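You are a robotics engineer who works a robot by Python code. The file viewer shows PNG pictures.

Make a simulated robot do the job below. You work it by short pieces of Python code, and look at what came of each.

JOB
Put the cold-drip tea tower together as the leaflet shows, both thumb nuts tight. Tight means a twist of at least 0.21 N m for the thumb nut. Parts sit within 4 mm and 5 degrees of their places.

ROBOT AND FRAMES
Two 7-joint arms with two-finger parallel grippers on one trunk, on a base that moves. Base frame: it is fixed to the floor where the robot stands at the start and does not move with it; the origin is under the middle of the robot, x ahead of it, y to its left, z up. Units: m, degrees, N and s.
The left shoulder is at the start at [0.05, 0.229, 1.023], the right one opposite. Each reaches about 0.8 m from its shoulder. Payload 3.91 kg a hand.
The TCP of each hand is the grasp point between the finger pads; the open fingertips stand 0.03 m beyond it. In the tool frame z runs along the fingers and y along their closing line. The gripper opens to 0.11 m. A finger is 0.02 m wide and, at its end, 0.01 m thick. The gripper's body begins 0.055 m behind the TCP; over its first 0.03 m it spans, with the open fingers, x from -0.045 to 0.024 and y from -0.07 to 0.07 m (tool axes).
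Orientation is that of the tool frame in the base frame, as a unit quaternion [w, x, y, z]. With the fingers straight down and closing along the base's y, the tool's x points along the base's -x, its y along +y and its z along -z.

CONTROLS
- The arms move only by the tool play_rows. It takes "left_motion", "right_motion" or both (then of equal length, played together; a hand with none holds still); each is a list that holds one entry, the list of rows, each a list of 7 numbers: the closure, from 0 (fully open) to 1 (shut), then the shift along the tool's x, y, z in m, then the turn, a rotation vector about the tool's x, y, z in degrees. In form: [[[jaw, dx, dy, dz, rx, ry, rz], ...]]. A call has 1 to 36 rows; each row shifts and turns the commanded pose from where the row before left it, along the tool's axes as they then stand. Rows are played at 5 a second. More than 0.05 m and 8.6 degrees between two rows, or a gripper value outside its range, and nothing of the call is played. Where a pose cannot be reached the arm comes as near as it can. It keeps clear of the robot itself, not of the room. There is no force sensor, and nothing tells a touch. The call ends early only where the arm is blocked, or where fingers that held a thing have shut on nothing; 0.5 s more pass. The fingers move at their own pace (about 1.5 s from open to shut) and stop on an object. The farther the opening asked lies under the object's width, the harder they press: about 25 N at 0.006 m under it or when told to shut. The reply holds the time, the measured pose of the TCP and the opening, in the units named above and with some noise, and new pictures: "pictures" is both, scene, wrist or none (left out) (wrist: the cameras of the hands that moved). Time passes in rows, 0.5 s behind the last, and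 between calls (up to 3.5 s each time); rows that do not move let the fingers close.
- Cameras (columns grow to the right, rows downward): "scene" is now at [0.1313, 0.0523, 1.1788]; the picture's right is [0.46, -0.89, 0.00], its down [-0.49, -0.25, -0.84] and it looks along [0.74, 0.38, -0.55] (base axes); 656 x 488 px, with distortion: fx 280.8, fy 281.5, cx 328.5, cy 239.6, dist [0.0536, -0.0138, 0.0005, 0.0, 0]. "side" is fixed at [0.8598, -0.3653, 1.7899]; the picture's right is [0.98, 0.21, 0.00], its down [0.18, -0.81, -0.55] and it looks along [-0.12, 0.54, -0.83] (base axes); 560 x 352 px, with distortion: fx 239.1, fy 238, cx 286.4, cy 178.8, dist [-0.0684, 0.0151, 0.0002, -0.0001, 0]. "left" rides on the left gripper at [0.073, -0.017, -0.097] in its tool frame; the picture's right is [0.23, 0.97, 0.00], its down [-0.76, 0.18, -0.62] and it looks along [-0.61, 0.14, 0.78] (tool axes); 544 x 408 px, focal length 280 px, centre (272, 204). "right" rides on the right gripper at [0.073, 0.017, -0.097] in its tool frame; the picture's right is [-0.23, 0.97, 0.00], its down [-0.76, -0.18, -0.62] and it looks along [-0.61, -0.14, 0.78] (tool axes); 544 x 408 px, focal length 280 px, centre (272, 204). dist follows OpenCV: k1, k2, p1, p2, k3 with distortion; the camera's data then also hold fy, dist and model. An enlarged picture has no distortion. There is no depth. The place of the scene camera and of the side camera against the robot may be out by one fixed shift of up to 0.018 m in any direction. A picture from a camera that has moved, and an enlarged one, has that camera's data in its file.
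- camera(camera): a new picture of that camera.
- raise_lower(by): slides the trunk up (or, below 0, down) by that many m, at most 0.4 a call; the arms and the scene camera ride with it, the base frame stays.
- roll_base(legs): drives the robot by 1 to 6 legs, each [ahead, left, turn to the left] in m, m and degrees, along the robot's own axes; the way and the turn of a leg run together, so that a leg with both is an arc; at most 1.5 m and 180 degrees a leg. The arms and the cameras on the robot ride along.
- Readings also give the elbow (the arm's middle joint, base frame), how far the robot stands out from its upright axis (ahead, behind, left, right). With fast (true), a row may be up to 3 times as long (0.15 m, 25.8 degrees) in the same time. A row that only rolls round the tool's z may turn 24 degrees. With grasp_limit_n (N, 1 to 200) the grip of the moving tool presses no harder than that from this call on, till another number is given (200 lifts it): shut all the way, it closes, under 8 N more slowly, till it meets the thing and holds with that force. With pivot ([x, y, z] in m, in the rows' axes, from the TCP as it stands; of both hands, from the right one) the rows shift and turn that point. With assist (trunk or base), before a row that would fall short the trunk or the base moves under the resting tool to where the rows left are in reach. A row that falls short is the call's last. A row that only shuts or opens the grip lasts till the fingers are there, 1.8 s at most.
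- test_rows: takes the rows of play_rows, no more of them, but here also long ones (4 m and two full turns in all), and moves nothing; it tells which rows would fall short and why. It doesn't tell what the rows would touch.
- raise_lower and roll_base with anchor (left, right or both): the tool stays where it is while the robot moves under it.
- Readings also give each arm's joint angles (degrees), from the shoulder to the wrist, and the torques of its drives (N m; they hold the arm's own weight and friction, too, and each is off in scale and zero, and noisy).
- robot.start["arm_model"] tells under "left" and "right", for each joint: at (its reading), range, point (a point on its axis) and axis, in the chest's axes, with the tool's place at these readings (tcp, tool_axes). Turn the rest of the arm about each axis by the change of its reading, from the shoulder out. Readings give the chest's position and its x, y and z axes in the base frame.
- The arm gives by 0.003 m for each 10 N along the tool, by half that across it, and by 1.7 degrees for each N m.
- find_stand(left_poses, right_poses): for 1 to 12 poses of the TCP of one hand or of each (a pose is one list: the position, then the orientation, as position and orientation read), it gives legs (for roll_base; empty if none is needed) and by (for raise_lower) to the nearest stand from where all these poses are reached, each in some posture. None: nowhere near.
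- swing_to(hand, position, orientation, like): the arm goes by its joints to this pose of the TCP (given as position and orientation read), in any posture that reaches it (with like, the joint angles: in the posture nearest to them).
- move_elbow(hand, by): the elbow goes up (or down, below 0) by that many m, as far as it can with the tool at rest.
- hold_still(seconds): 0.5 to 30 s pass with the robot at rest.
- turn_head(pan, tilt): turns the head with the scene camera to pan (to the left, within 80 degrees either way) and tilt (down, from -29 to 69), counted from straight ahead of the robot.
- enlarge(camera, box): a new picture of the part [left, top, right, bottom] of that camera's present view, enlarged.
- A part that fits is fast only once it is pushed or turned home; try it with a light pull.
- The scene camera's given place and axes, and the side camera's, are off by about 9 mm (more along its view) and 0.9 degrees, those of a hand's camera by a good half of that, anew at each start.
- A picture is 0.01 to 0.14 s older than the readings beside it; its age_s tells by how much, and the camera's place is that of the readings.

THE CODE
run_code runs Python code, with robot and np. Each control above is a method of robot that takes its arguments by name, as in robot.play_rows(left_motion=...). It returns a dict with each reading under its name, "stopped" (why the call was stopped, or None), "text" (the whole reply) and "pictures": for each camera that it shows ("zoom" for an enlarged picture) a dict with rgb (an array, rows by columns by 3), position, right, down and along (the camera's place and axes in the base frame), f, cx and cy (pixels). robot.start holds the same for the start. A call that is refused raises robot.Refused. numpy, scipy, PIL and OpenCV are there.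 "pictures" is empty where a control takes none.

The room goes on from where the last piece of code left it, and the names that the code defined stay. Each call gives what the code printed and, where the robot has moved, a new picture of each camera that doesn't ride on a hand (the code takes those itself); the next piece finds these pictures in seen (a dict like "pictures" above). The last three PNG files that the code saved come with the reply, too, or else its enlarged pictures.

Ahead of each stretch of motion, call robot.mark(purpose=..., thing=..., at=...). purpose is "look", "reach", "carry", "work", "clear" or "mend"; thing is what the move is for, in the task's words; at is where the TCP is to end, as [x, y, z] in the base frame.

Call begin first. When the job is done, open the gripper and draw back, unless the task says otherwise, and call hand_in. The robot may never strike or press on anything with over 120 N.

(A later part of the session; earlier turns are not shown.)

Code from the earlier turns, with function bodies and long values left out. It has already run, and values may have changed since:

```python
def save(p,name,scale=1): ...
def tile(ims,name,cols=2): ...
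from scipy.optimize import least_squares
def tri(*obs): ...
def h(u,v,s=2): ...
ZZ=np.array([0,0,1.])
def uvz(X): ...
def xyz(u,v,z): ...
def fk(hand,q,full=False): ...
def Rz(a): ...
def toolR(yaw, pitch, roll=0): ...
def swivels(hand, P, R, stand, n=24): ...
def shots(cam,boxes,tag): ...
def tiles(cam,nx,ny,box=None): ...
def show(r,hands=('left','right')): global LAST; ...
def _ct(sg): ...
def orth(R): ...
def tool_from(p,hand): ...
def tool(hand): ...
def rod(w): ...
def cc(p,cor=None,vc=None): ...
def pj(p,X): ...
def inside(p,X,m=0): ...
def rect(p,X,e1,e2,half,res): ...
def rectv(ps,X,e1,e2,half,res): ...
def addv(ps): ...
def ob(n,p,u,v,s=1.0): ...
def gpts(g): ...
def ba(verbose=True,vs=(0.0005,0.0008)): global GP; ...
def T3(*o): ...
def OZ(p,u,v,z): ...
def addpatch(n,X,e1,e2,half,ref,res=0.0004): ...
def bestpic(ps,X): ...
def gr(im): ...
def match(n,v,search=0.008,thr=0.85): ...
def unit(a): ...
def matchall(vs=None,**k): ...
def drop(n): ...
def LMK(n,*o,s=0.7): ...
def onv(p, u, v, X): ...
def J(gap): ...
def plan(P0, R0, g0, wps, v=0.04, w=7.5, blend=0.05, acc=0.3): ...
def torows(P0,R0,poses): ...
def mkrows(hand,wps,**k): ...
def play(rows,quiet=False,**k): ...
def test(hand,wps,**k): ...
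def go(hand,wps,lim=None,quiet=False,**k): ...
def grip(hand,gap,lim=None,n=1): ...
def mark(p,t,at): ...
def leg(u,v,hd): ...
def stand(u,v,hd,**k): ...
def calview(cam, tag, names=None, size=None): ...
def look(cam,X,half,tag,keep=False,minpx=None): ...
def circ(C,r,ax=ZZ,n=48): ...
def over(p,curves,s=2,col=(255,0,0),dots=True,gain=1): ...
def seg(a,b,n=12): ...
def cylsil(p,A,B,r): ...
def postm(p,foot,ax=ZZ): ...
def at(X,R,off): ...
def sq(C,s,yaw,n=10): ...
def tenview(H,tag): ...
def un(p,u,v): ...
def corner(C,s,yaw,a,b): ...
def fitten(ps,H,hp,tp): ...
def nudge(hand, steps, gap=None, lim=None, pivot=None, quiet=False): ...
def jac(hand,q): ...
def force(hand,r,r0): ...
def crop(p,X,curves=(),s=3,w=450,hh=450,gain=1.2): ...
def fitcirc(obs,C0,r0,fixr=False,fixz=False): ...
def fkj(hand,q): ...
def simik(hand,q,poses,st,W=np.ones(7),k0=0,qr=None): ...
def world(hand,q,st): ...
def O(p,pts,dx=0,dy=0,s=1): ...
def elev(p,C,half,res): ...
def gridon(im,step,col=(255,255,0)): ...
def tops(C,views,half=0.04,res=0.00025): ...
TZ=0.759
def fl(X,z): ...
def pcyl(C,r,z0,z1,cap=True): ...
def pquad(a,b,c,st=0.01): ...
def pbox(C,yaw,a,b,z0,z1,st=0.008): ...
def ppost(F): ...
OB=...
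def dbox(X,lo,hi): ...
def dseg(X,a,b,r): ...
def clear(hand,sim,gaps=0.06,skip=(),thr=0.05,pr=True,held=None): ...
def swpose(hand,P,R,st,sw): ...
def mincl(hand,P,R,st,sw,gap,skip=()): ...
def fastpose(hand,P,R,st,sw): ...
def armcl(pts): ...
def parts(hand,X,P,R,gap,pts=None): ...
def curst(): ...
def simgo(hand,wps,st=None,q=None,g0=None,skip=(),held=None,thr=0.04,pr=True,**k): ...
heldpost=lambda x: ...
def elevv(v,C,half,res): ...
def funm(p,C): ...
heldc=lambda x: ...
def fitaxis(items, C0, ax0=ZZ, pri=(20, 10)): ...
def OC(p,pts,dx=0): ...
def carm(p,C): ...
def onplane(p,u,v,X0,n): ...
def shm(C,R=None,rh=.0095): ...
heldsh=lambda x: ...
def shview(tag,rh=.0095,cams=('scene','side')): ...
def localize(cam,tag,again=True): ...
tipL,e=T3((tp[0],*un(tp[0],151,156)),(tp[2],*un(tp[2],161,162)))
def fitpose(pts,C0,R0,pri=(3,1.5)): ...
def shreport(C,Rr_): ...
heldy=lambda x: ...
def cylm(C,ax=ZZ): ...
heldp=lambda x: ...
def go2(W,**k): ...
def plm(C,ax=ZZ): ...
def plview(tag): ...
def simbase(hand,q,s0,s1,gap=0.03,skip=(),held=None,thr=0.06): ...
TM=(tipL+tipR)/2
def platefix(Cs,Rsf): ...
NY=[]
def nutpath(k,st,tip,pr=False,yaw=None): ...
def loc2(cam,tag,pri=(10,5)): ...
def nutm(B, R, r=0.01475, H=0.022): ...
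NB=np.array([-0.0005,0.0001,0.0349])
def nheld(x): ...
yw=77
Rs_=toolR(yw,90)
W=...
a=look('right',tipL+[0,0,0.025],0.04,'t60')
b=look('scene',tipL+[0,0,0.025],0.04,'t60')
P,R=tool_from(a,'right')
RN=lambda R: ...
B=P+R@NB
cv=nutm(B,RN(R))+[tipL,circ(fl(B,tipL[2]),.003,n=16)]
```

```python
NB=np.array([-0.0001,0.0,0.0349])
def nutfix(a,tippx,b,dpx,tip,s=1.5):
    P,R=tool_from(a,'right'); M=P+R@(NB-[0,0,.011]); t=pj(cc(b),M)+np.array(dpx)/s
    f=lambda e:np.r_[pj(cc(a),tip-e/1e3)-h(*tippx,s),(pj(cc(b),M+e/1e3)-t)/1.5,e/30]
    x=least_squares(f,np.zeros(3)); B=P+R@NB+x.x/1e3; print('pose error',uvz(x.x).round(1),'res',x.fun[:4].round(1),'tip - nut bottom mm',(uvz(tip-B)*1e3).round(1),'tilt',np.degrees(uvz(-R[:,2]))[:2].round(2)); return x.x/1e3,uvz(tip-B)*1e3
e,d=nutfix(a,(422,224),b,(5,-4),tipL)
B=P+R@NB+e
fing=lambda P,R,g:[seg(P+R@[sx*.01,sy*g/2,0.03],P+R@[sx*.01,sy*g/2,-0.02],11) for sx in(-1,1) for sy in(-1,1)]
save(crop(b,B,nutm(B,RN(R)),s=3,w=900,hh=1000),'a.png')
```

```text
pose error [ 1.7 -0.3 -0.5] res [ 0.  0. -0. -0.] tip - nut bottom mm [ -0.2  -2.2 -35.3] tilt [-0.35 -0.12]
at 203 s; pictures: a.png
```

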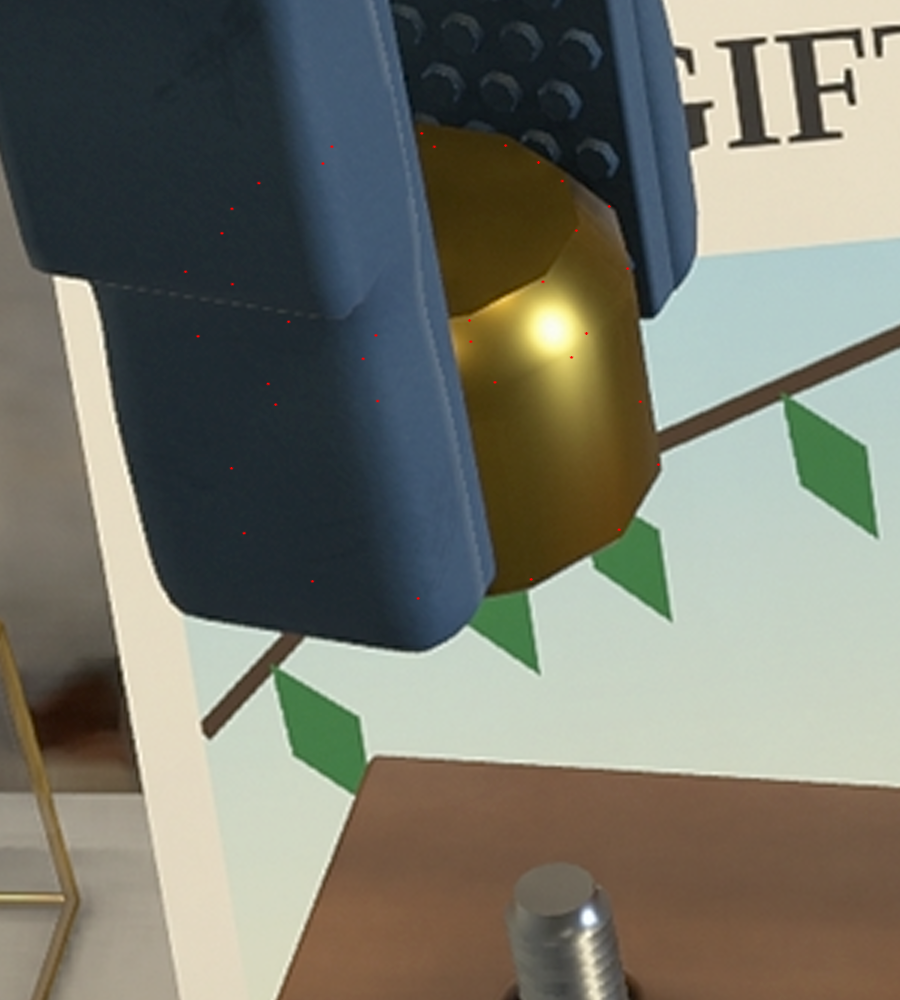

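```python
a0,e0=a,e.copy()
PLE=[OZ(a0,*h(u,v,1.5),1.118-e0[2])+e0 for u,v in ((636,254),(564,2),(122,2),(310,360),(522,290))]
print([uvz(x) for x in PLE], uvz(OZ(b,*h(1316-984,686,1.5),1.118)), uvz(OZ(b,*h(1412-984,440,1.5),1.118)))
r=nudge('right',[(d[0],d[1],-18,2,(-0.12,0.35,0)),(0,0,d[2]+18+3,3)],pivot=NB); r0=r
P,R=tool('right'); a=look('right',tipL+[0,0,0.0],0.045,'t61'); b=look('scene',tipL+[0,0,0.01],0.04,'t60'); P,R=tool_from(a,'right')
B=P+R@NB; print(uvz(B+e0-tipL)*1e3)
tile([over(a,nutm(B,RN(R))+[seg(PLE[0]-e0,PLE[1]-e0,20),seg(PLE[2]-e0,PLE[3]-e0,20),seg(PLE[0]-e0,PLE[4]-e0)],s=1.5,gain=1.2),over(b,nutm(B+e0,RN(R))+[tipL],s=1.5,gain=1.2)],'a.png')
```

```text
[array([ 0.5744, -0.2614,  1.118 ]), array([ 0.5705, -0.3021,  1.118 ]), array([ 0.6257, -0.3293,  1.118 ]), array([ 0.6305, -0.2673,  1.118 ]), array([ 0.5931, -0.2636,  1.118 ])] [ 0.5736 -0.2608  1.118 ] [ 0.6301 -0.2655  1.118 ]
t 204.8 stopped: None base [0.361, -0.2172, 47.2] chest [0.3655, -0.2176, 1.2628] out [0.476, 0.295, 0.601, 0.36]
  right uvz [ 0.5996 -0.288   1.1706] gap 0.0287 q [105.8, 18.3, -91.1, 97.2, -74.4, 92.3, -162.5] elbow [ 0.601 -0.585  1.343] tq [10.9, 0.39, 6.25, -1.14, -0.03, 0.05, 0.09]
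  moved mm [  0.4  -3.  -32.8] deg [-0.52  0.53 -0.04] now [ 0.5994 -0.2864  1.1677]
[ 0.586  -0.861   2.5195]
at 205 s; pictures: scene, side, a.png
```

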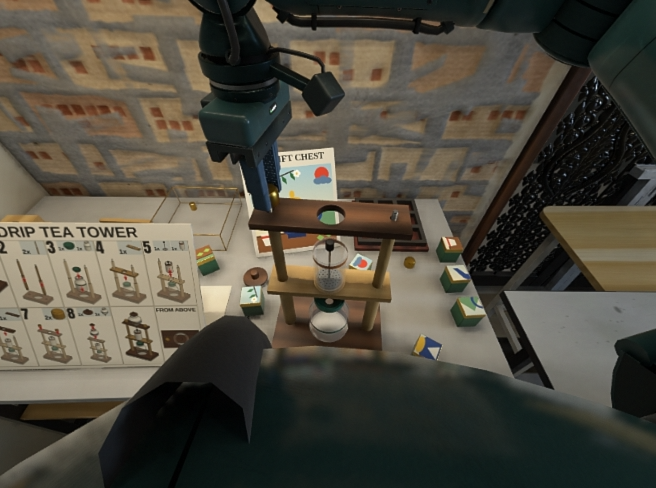

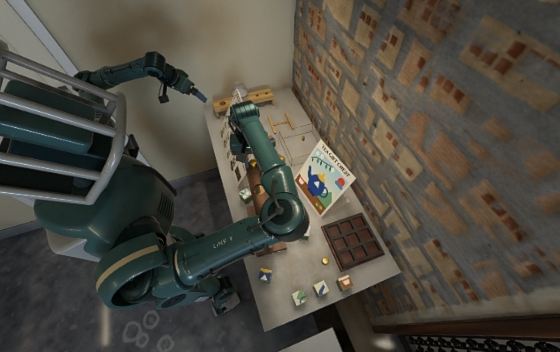

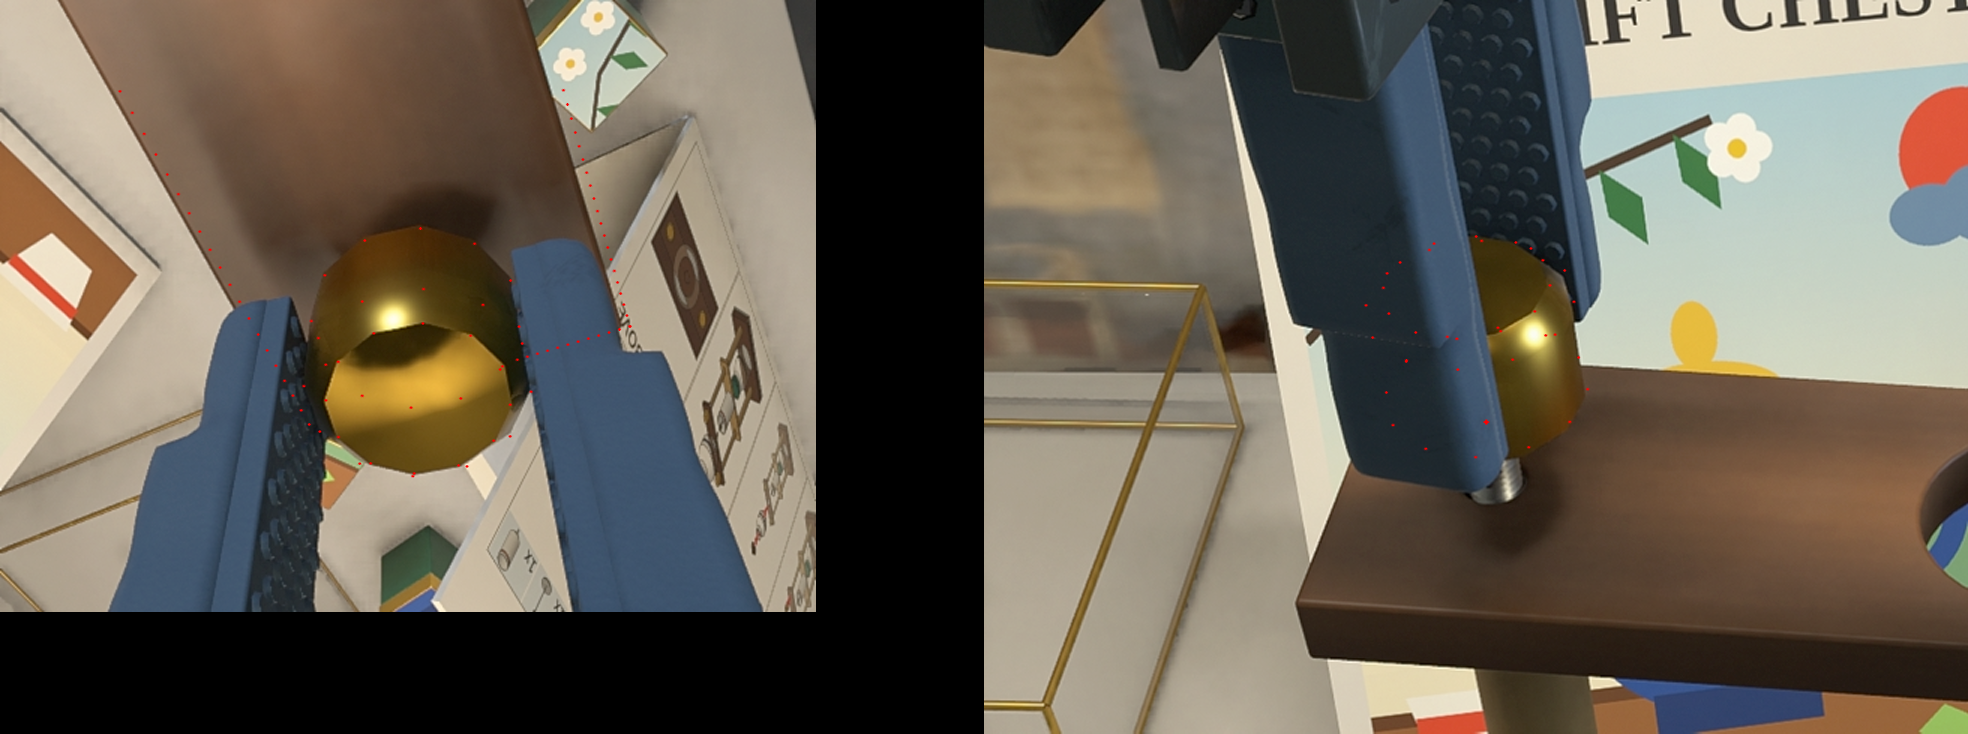

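```python
r=nudge('right',[(0.3,0.6,-2,1),(0,0,-5,3)],pivot=NB); force('right',r,r0)
def nutview(tip,tag,stag,e=np.zeros(3),name='a.png'):
    a=look('right',tip,0.045,tag); b=look('scene',tip,0.04,stag); P,R=tool_from(a,'right'); B=P+R@NB+e; print('nut bottom - tip mm',(uvz(B-tip)*1e3).round(1),'tilt',np.degrees(uvz(-R[:,2]))[:2].round(2))
    cv=nutm(B,RN(R))+[circ(fl(TM,1.118),.0195)]+TPE
    tile([over(a,[c-e for c in cv],s=1.5,gain=1.2),over(b,cv,s=1.5,gain=1.2)],name); return a,b
c0=xyz(0.5736,-0.2608,1.118); c1=xyz(0.6301,-0.2655,1.118); dn=unit(np.cross(c1-c0,ZZ))*0.216
TPE=[seg(c0,c1),seg(c0,c0+dn,40),seg(c1,c1+dn,40),seg(c0+dn,c1+dn)]
e1=xyz(0.8,-0.2,0)/1e3
a,b=nutview(tipL,'t62','t60',e1)
```

```text
t 206.0 stopped: None base [0.361, -0.2172, 47.2] chest [0.3655, -0.2176, 1.2628] out [0.476, 0.295, 0.601, 0.361]
  right uvz [ 0.5996 -0.2876  1.1624] gap 0.0287 q [105.1, 18.4, -91.6, 97.5, -75.2, 91.7, -162.4] elbow [ 0.603 -0.586  1.337] tq [10.69, 0.38, 5.91, -1.26, -0.09, 0.04, 0.06]
  moved mm [ 2.1 -0.5 -6.1] deg [ 0.05 -0.07 -0.01] now [ 0.6015 -0.287   1.1616]
  hand pushes (N, uvz) [ 0.6  0.3 -0.8] twist [-0.05  0.06  0.03]
nut bottom - tip mm [ 1.9 -1.3 -3.1] tilt [0.11 0.36]
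at 206 s; pictures: scene, side, a.png
```

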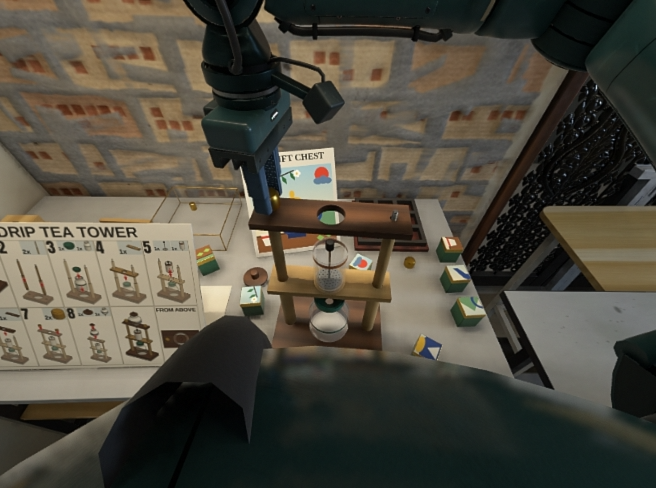

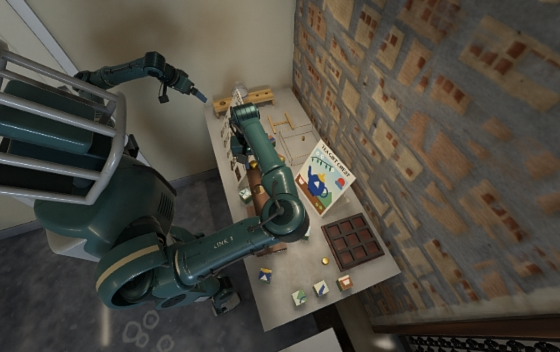

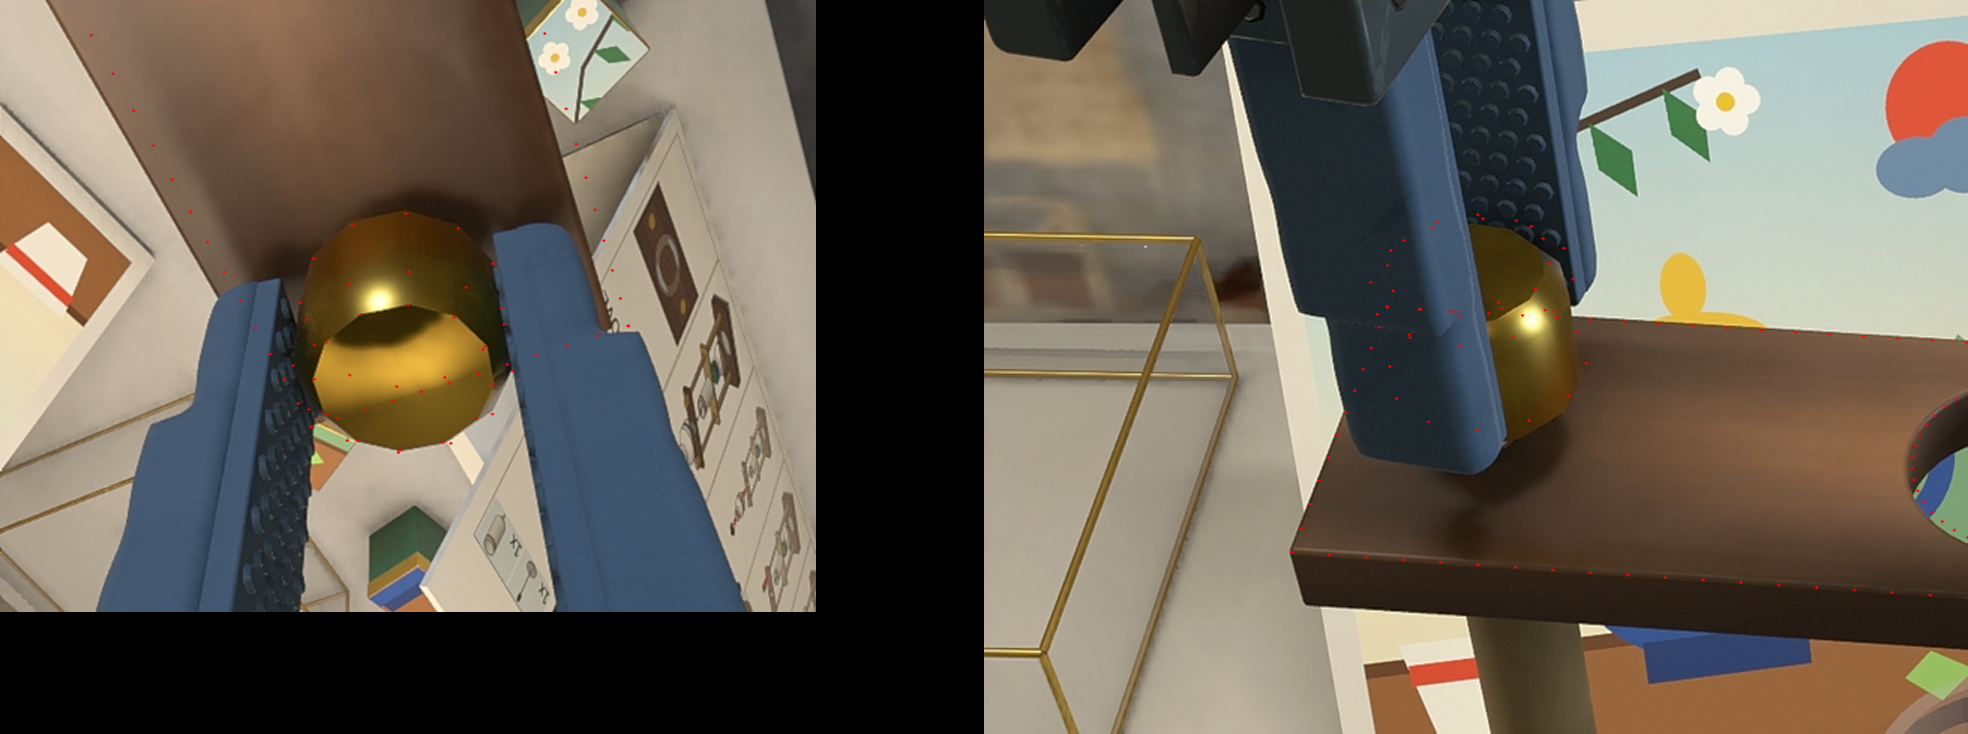

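```python
def fkP(r,hand='right'):
    p_,T=fk(hand,r[hand+'_joint angles']); Rc=np.array(r['chest axes']).T; return uvz(np.array(r['chest position'])+Rc@(p_+T@NB))
print(fkP(r0),fkP(r))
r=nudge('right',[(0,0,-4.5,3)],pivot=NB); force('right',r,r0); print(fkP(r))
a,b=nutview(tipL,'t63','t60',np.zeros(3))
```

```text
[ 0.599  -0.2867  1.1348] [ 0.6    -0.287   1.1274]
t 206.7 stopped: None base [0.361, -0.2172, 47.2] chest [0.3654, -0.2176, 1.2629] out [0.476, 0.295, 0.601, 0.361]
  right uvz [ 0.5998 -0.2878  1.1574] gap 0.0287 q [104.7, 18.4, -91.8, 97.7, -75.6, 91.3, -162.4] elbow [ 0.604 -0.587  1.34 ] tq [9.62, 0.21, 5.36, -1.58, -0.02, 0.18, -0.02]
  moved mm [-0.7  0.8 -3.2] deg [-0.11  0.02  0.09] now [ 0.6008 -0.2862  1.1584]
  hand pushes (N, uvz) [ 2.   1.2 -2.3] twist [-0.35  0.38  0.11]
[ 0.5997 -0.2864  1.1236]
nut bottom - tip mm [ 0.3 -0.3 -6.3] tilt [0.13 0.47]
at 207 s; pictures: scene, side, a.png
```

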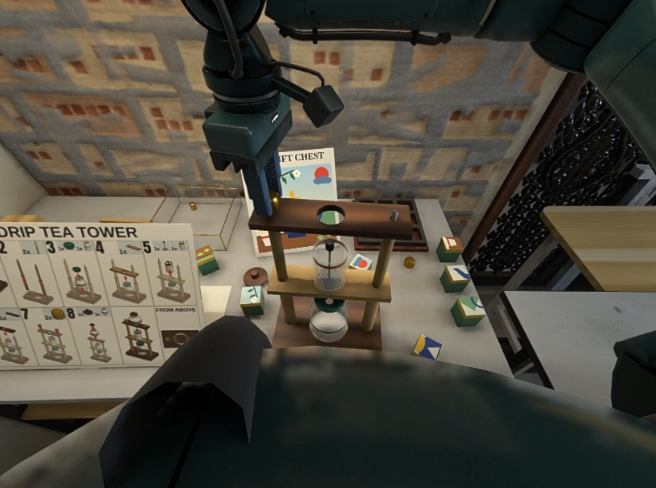

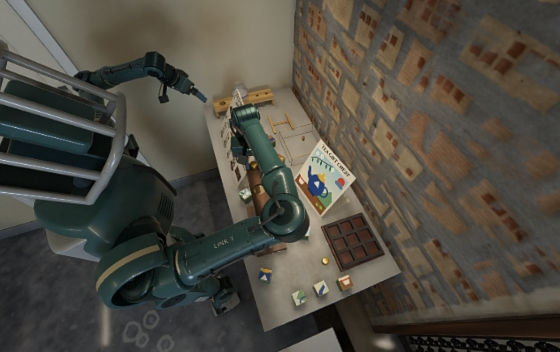

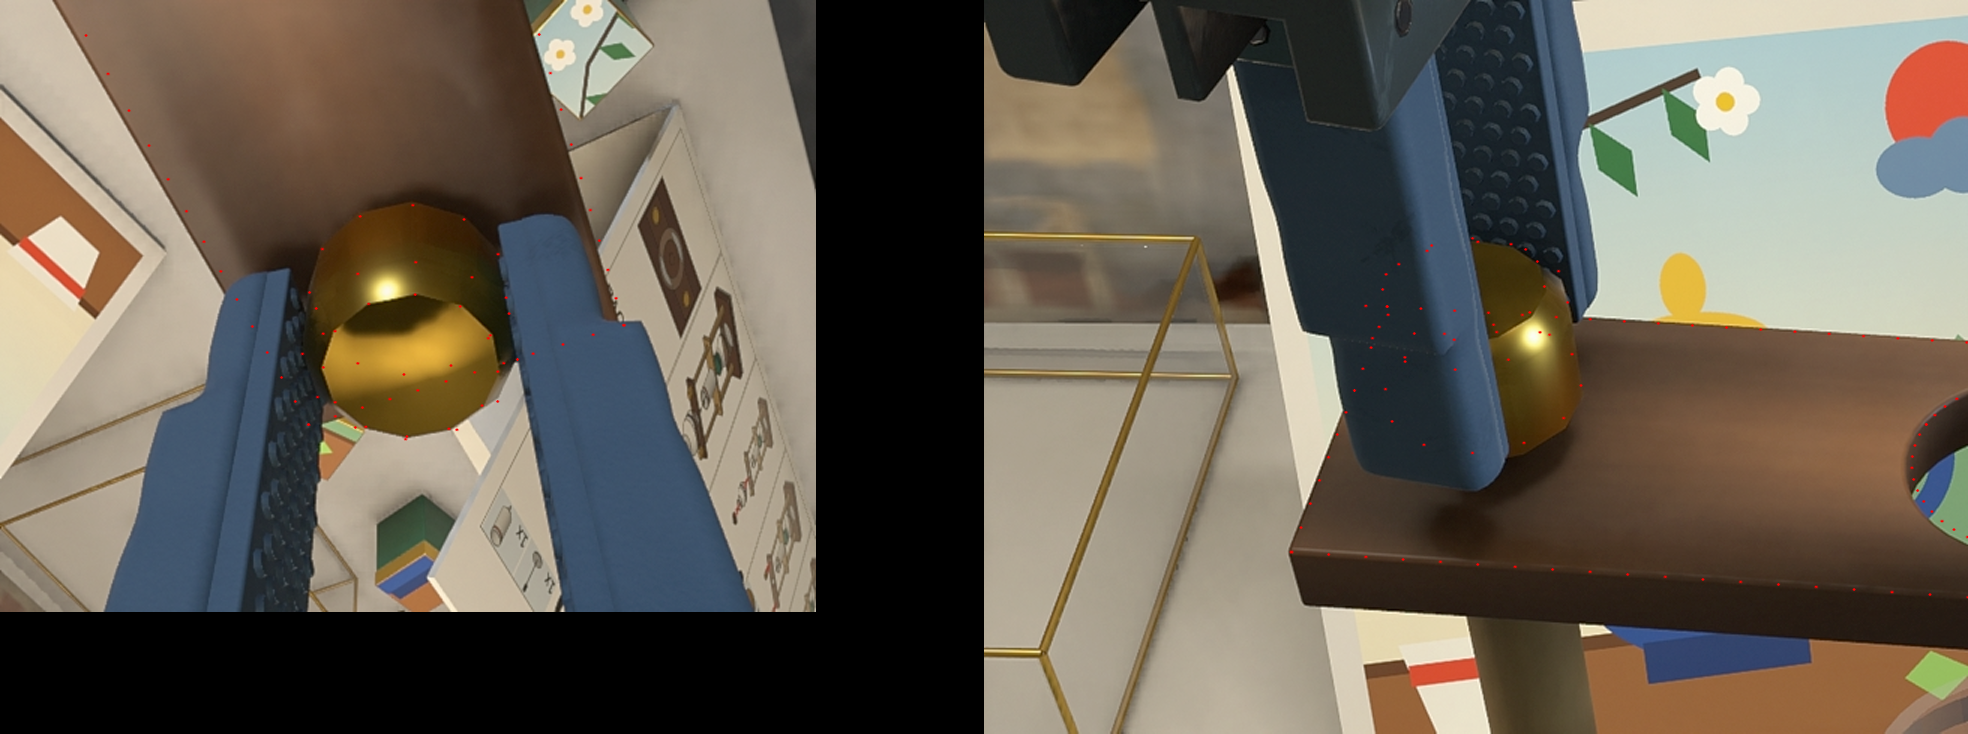

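```python
mark('work','thumb nut',fl(tipL,1.153))
def twist(angs,dz=0,gap=0.018):
    rows=([[J(gap),0,0,dz/1e3,0,0,0]] if dz else [])+[[J(gap),0,0,0,0,0,float(x)] for x in angs]
    r=play({'right':rows}); force('right',r,r0); print('  fk',fkP(r)); return r
r=twist([12,20,24,24,24,16],dz=1.2)
a,b=nutview(tipL,'t64','t60',np.zeros(3))
```

```text
t 208.5 stopped: None base [0.361, -0.2172, 47.2] chest [0.3652, -0.2188, 1.2629] out [0.476, 0.295, 0.601, 0.362]
  right uvz [ 0.6    -0.2857  1.1562] gap 0.0287 q [113.6, 17.4, -102.5, 97.8, -68.0, 82.4, -45.1] elbow [ 0.592 -0.585  1.38 ] tq [9.6, 0.04, 4.22, -1.96, 0.29, 0.48, 0.12]
  hand pushes (N, uvz) [ 3.5  1.7 -3.1] twist [-0.77  0.93 -0.03]
  fk [ 0.599  -0.2867  1.1224]
nut bottom - tip mm [-2.   1.5 -7.7] tilt [0.29 0.02]
at 209 s; pictures: scene, side, a.png
```

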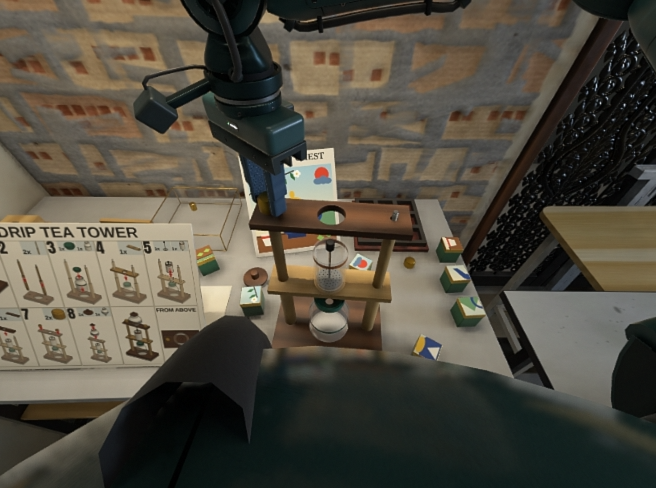

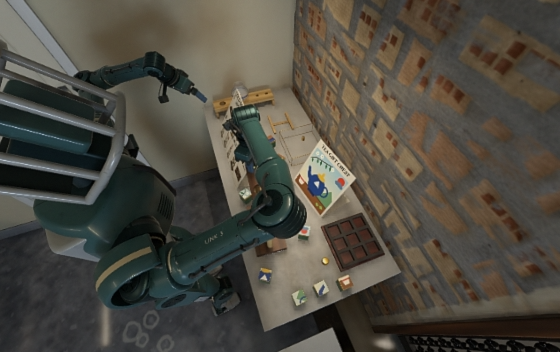

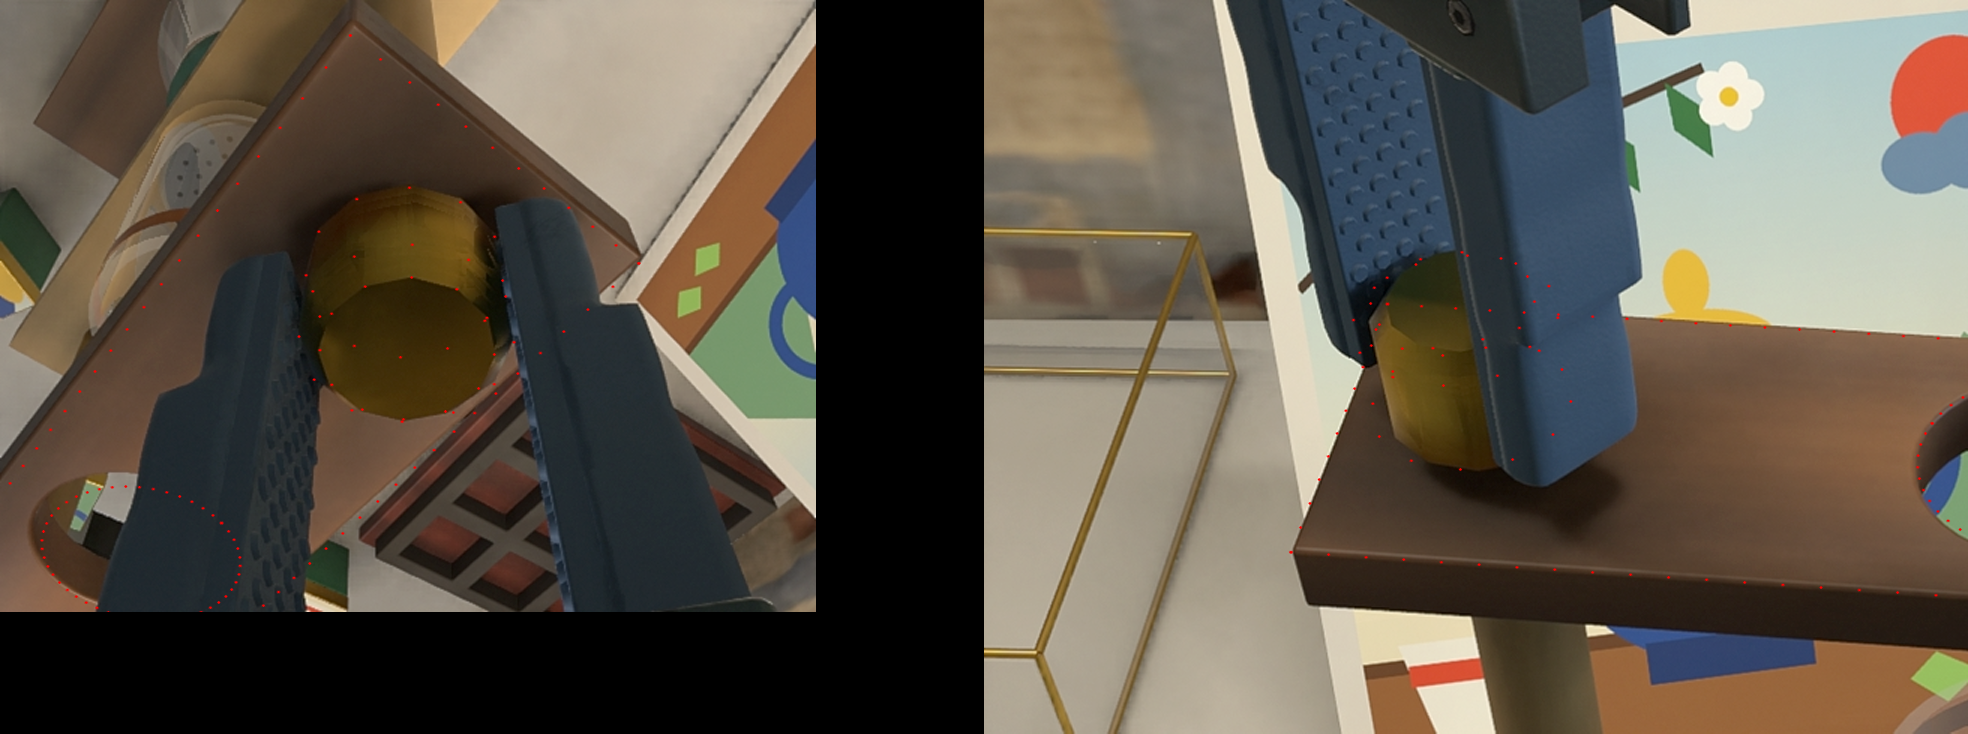

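```python
b64=b
r=twist([12,20,24,24,24,24,24,24,20,14],dz=0.8)
a,b=nutview(tipL,'t65','t60',np.zeros(3))
```

```text
t 211.2 stopped: None base [0.361, -0.2173, 47.2] chest [0.3651, -0.219, 1.2626] out [0.471, 0.295, 0.601, 0.301]
  right uvz [ 0.6    -0.287   1.1561] gap 0.0287 q [138.4, 4.6, -132.8, 98.1, -37.9, 59.5, 147.3] elbow [ 0.514 -0.54   1.487] tq [7.2, 1.21, 1.42, -3.57, 0.1, 0.29, 0.06]
  hand pushes (N, uvz) [15.5  1.8 -6.7] twist [-0.53  3.03 -0.  ]
  fk [ 0.5993 -0.2877  1.1219]
nut bottom - tip mm [-1.3 -0.4 -8.3] tilt [-0.02  0.02]
at 211 s; pictures: scene, side, a.png
```

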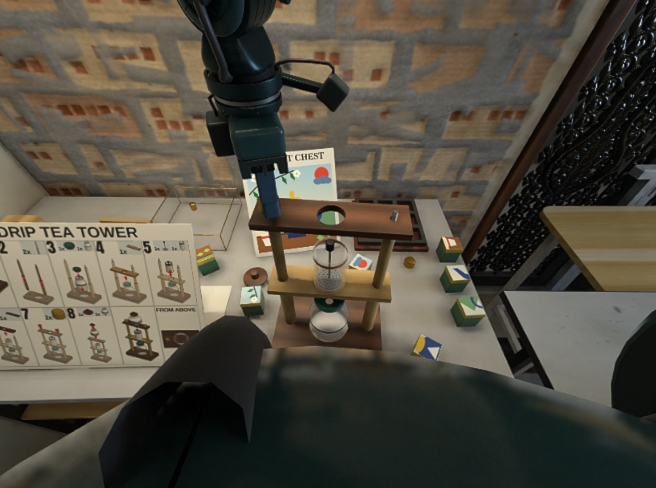

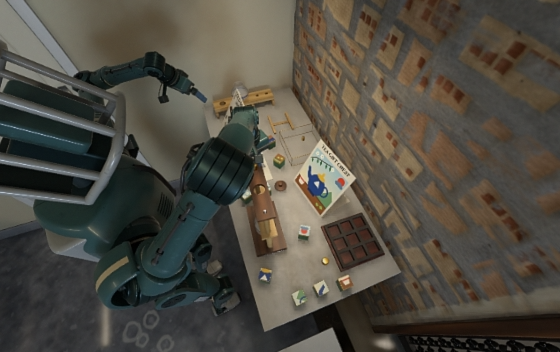

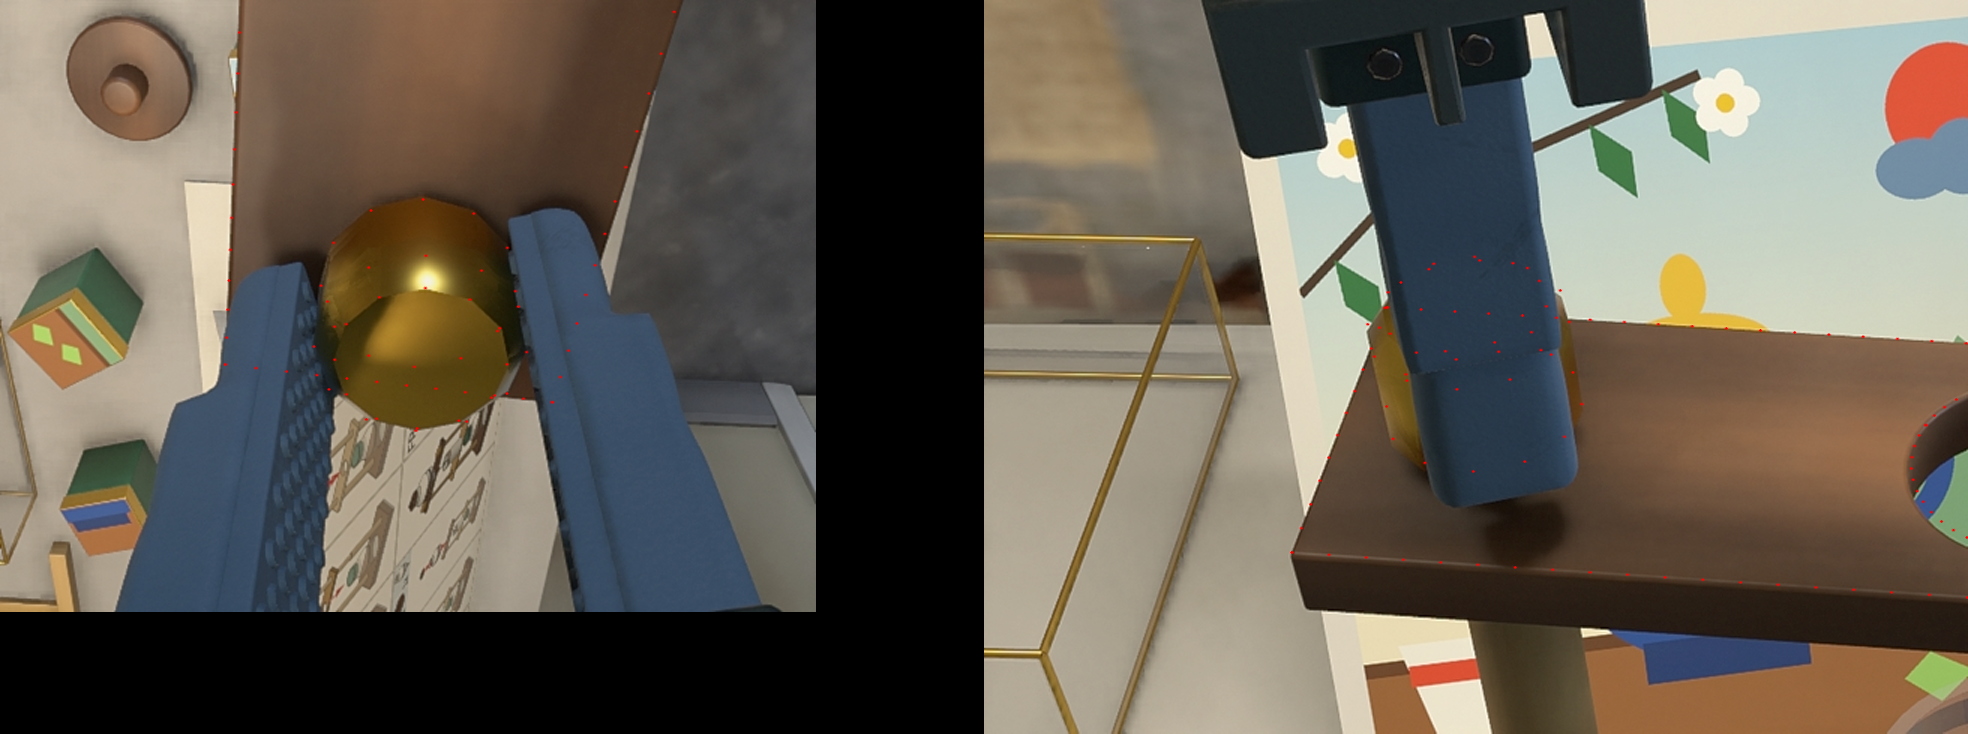

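```python
def prof(A,mx=24):
    n=int(np.ceil((abs(A)+1.2*mx)/mx)); w=np.ones(n); w[0]=w[-1]=0.5
    if n>3: w[1]=w[-2]=0.9
    return list(A*w/w.sum())
def back(A,gap=0.040):
    rows=[[J(gap),0,0,0,0,0,0]]+[[J(gap),0,0,0,0,0,float(x)] for x in prof(-A)]
    t=robot.test_rows(right_motion=[rows])['text']; print(t); assert t.startswith('every row')
    r=play({'right':rows}); print('  fk',fkP(r)); return r
r=back(330); r0=r
a,b=nutview(tipL,'t66','t60',np.zeros(3))
```

```text
every row is in reach
t 215.0 stopped: None base [0.361, -0.2172, 47.2] chest [0.3655, -0.2187, 1.2624] out [0.477, 0.295, 0.601, 0.361]
  right uvz [ 0.5996 -0.2868  1.1546] gap 0.0396 q [104.4, 18.5, -91.9, 97.7, -75.7, 91.1, -162.6] elbow [ 0.602 -0.587  1.335] tq [10.44, 0.03, 5.64, -1.7, 0.11, 0.16, 0.08]
  fk [ 0.5994 -0.2876  1.1207]
nut bottom - tip mm [-0.5 -0.6 -9.2] tilt [0.45 0.35]
at 215 s; pictures: scene, side, a.png
```

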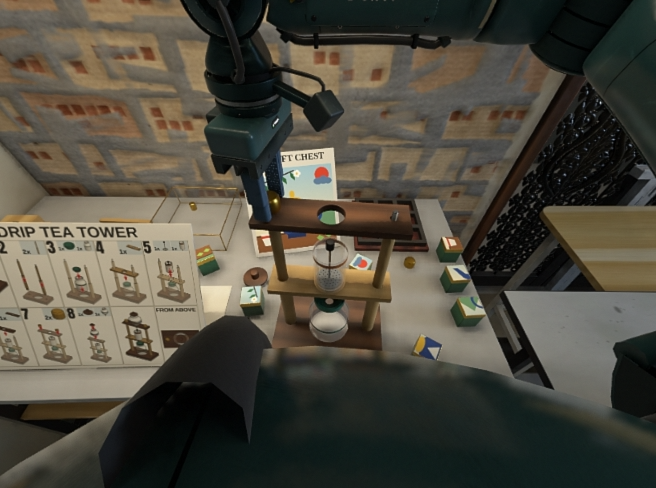

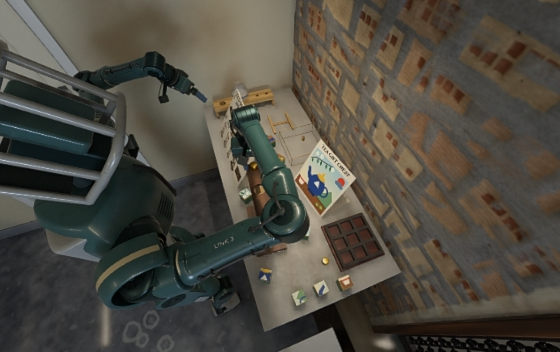

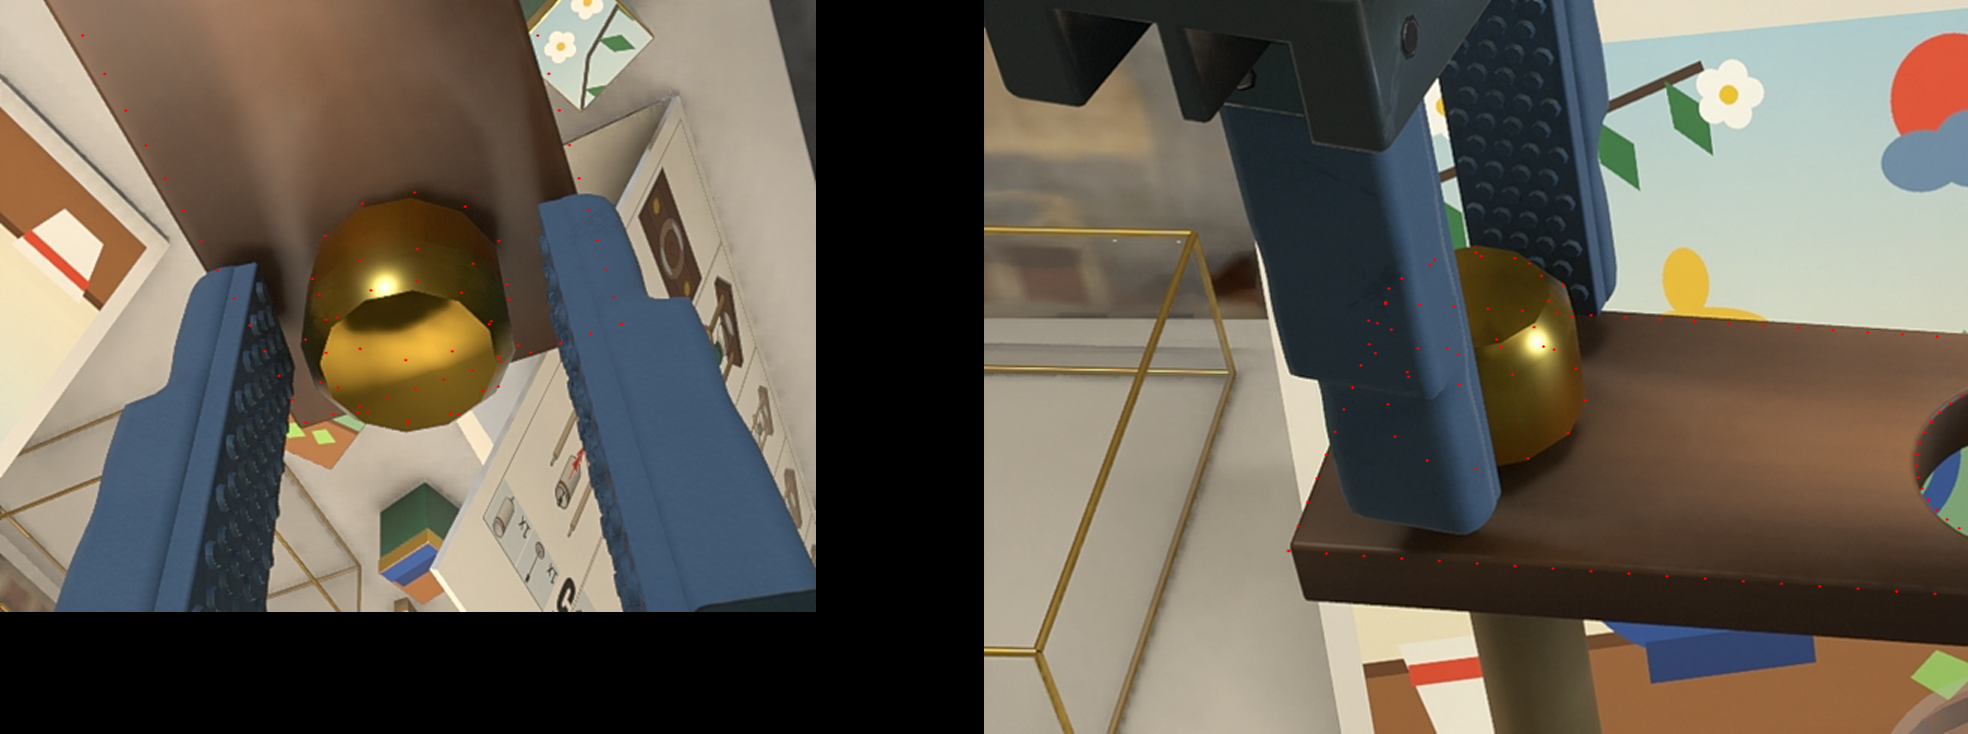

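```python
localize('scene','t66')
b=look('scene',tipL,0.03,'t66'); s=look('side',tipL,0.03,'t66')
tile([crop(a,tipL+[0,0,.005],[],s=3,w=1000,hh=1000,gain=1.5),crop(b,tipL,[c0,circ(fl(TM,1.118),.0195)],s=3,w=900,hh=1000,gain=1.5)],'a.png')
```

```text
('scene', 't66') 24; 
scene median image offset mm [-0.78 -0.95] spread [0.9  0.34]
view fix [ 0.25  0.16 -1.74] [ 0.   -0.14  0.47] rms 0.11
at 215 s; pictures: a.png
```

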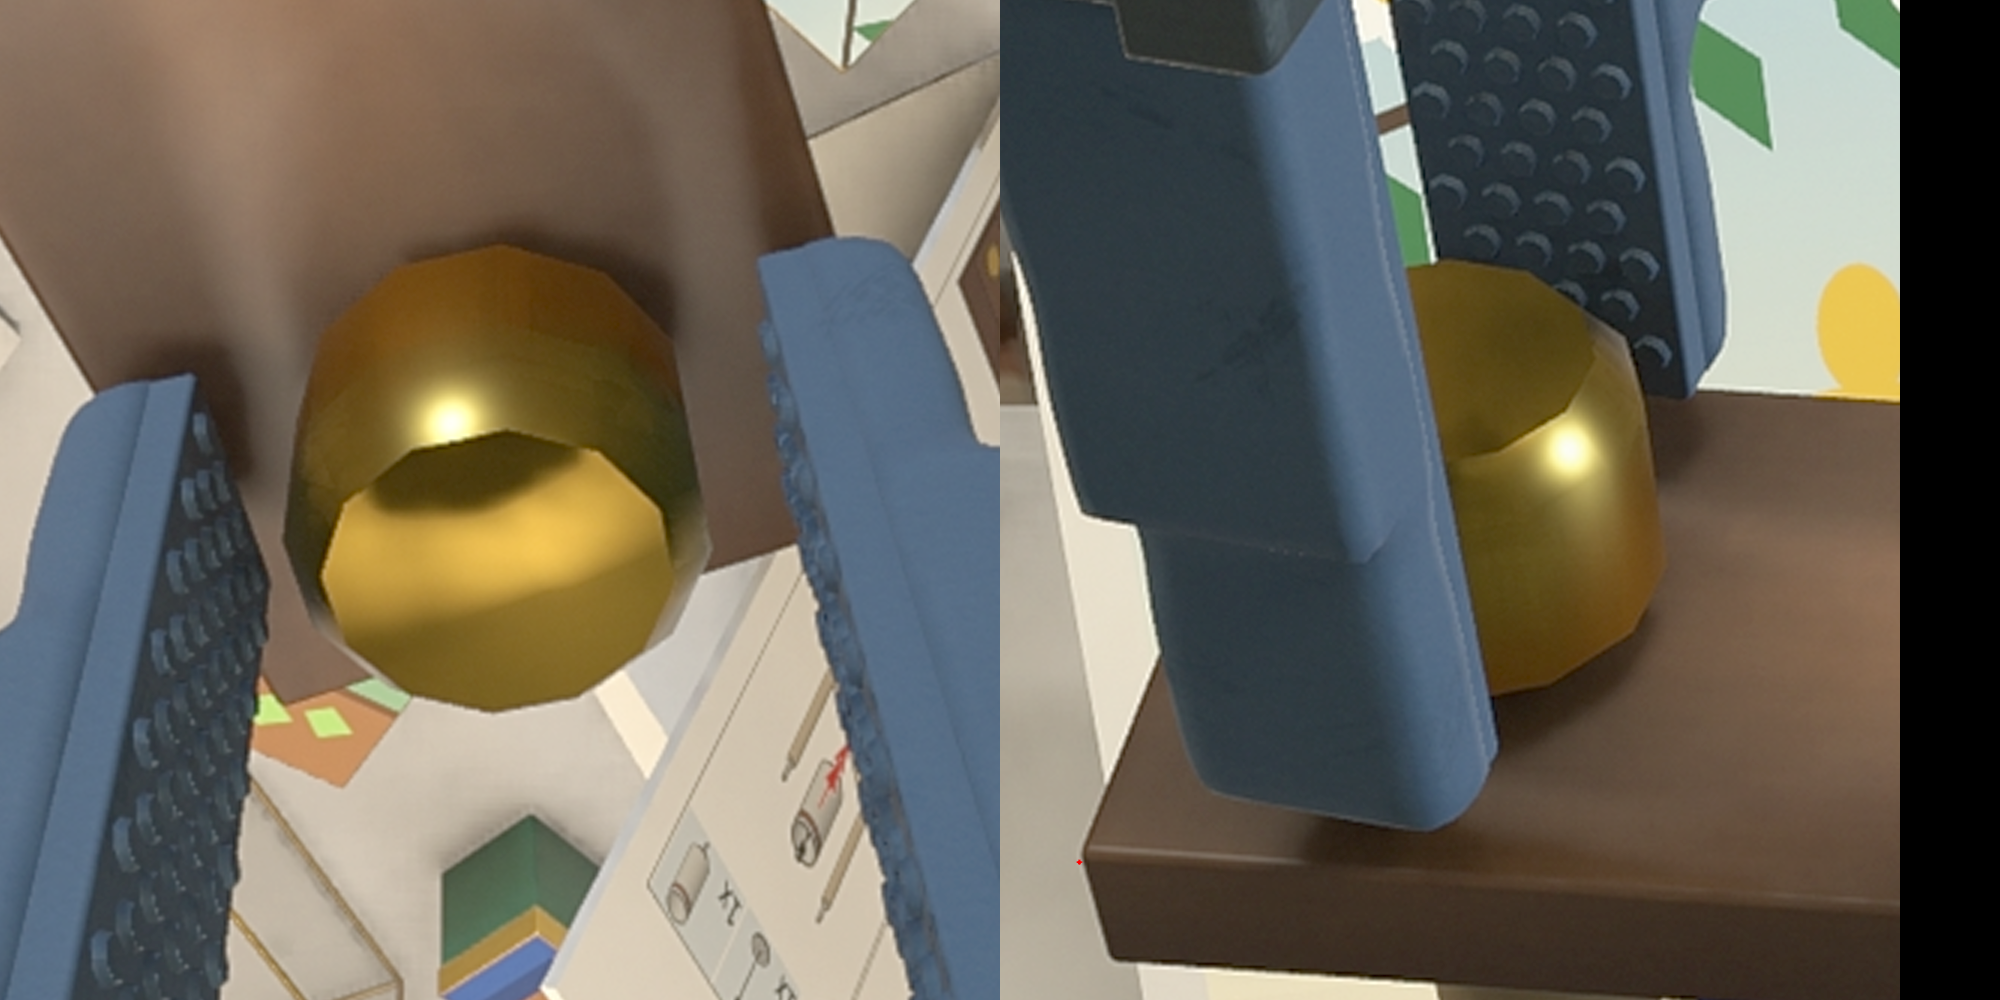

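```python
ob=OC(b,[(1444,261),(1528,271),(1587,313),(1598,366),(1566,412),(1500,450)],1000)
oa=OC(a,[(506,431),(596,450),(660,503),(672,580),(654,643),(580,694),(496,712),(406,692),(338,638),(321,574),(345,503),(413,451)])
for z in(1.140,1.142,1.144): fitcirc(ob,fl(tipL,z),.0119,True,True)
Cc,_=fitcirc(oa,fl(tipL,1.1425),.0119,False,True)
print('plate corner c1 by hand cam',uvz(OZ(a,*un(a,286,703),1.118)-c1)*1e3,'c0 by scene',uvz(OZ(b,*un(b,85,855),1.118)-c0)*1e3)
```

```text
circle [ 0.6046 -0.2859  1.14  ] d mm [ 4.13  0.15 -0.  ] r 11.9 rms 0.04
circle [ 0.6021 -0.2864  1.142 ] d mm [ 1.63 -0.37 -0.  ] r 11.9 rms 0.06
circle [ 0.5996 -0.2869  1.144 ] d mm [-0.87 -0.9  -0.  ] r 11.9 rms 0.09
circle [ 0.6013 -0.2851  1.1425] d mm [0.83 0.97 0.  ] r 12.07 rms 0.17
plate corner c1 by hand cam [1.0383 0.6439 0.    ] c0 by scene [ 0.6957 -0.3123  0.    ]
at 215 s; pictures: none, as the robot has not moved
```

```python
def twist(A,dz=0,close=False,lim=None,gap=0.018,mx=24):
    rows=([[J(gap),0,0,0,0,0,0]] if close else [])+([[J(gap),0,0,dz/1e3,0,0,6.0]] if dz else [])
    rows+=[[J(gap),0,0,0,0,0,float(x)] for x in prof(A-(6 if dz else 0),mx)]
    r=play({'right':rows},**({'grasp_limit_n':lim} if lim else {})); print('  fk',fkP(r)); return r
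r=twist(170,dz=1.0,close=True,lim=15)
a=look('right',tipL,0.045,'t67')
if r['right_joint torques'][6]<0.2 and not r['stopped'] and r['right_finger_gap']<0.0292:
    r=twist(160)
a2,b=nutview(tipL,'t68','t66',np.zeros(3))
```

```text
t 218.3 stopped: None base [0.361, -0.2172, 47.2] chest [0.3655, -0.2188, 1.2628] out [0.479, 0.295, 0.601, 0.358]
  right uvz [ 0.5996 -0.287   1.1546] gap 0.0287 q [117.5, 16.2, -107.5, 97.8, -64.4, 78.6, 3.2] elbow [ 0.581 -0.582  1.399] tq [10.48, 0.37, 4.73, -2.67, 0.17, 0.33, 0.05]
  fk [ 0.5991 -0.2872  1.12  ]
t 220.4 stopped: None base [0.361, -0.2172, 47.2] chest [0.3655, -0.2188, 1.2634] out [0.472, 0.295, 0.601, 0.302]
  right uvz [ 0.5998 -0.2872  1.1535] gap 0.0287 q [137.5, 4.8, -132.3, 98.0, -38.8, 59.9, 147.9] elbow [ 0.518 -0.539  1.481] tq [9.56, 1.07, 2.21, -5.08, 0.15, 0.03, 0.1]
  fk [ 0.5991 -0.2879  1.1192]
nut bottom - tip mm [ -0.9  -0.2 -10.9] tilt [0.3  0.21]
at 220 s; pictures: scene, side, a.png
```

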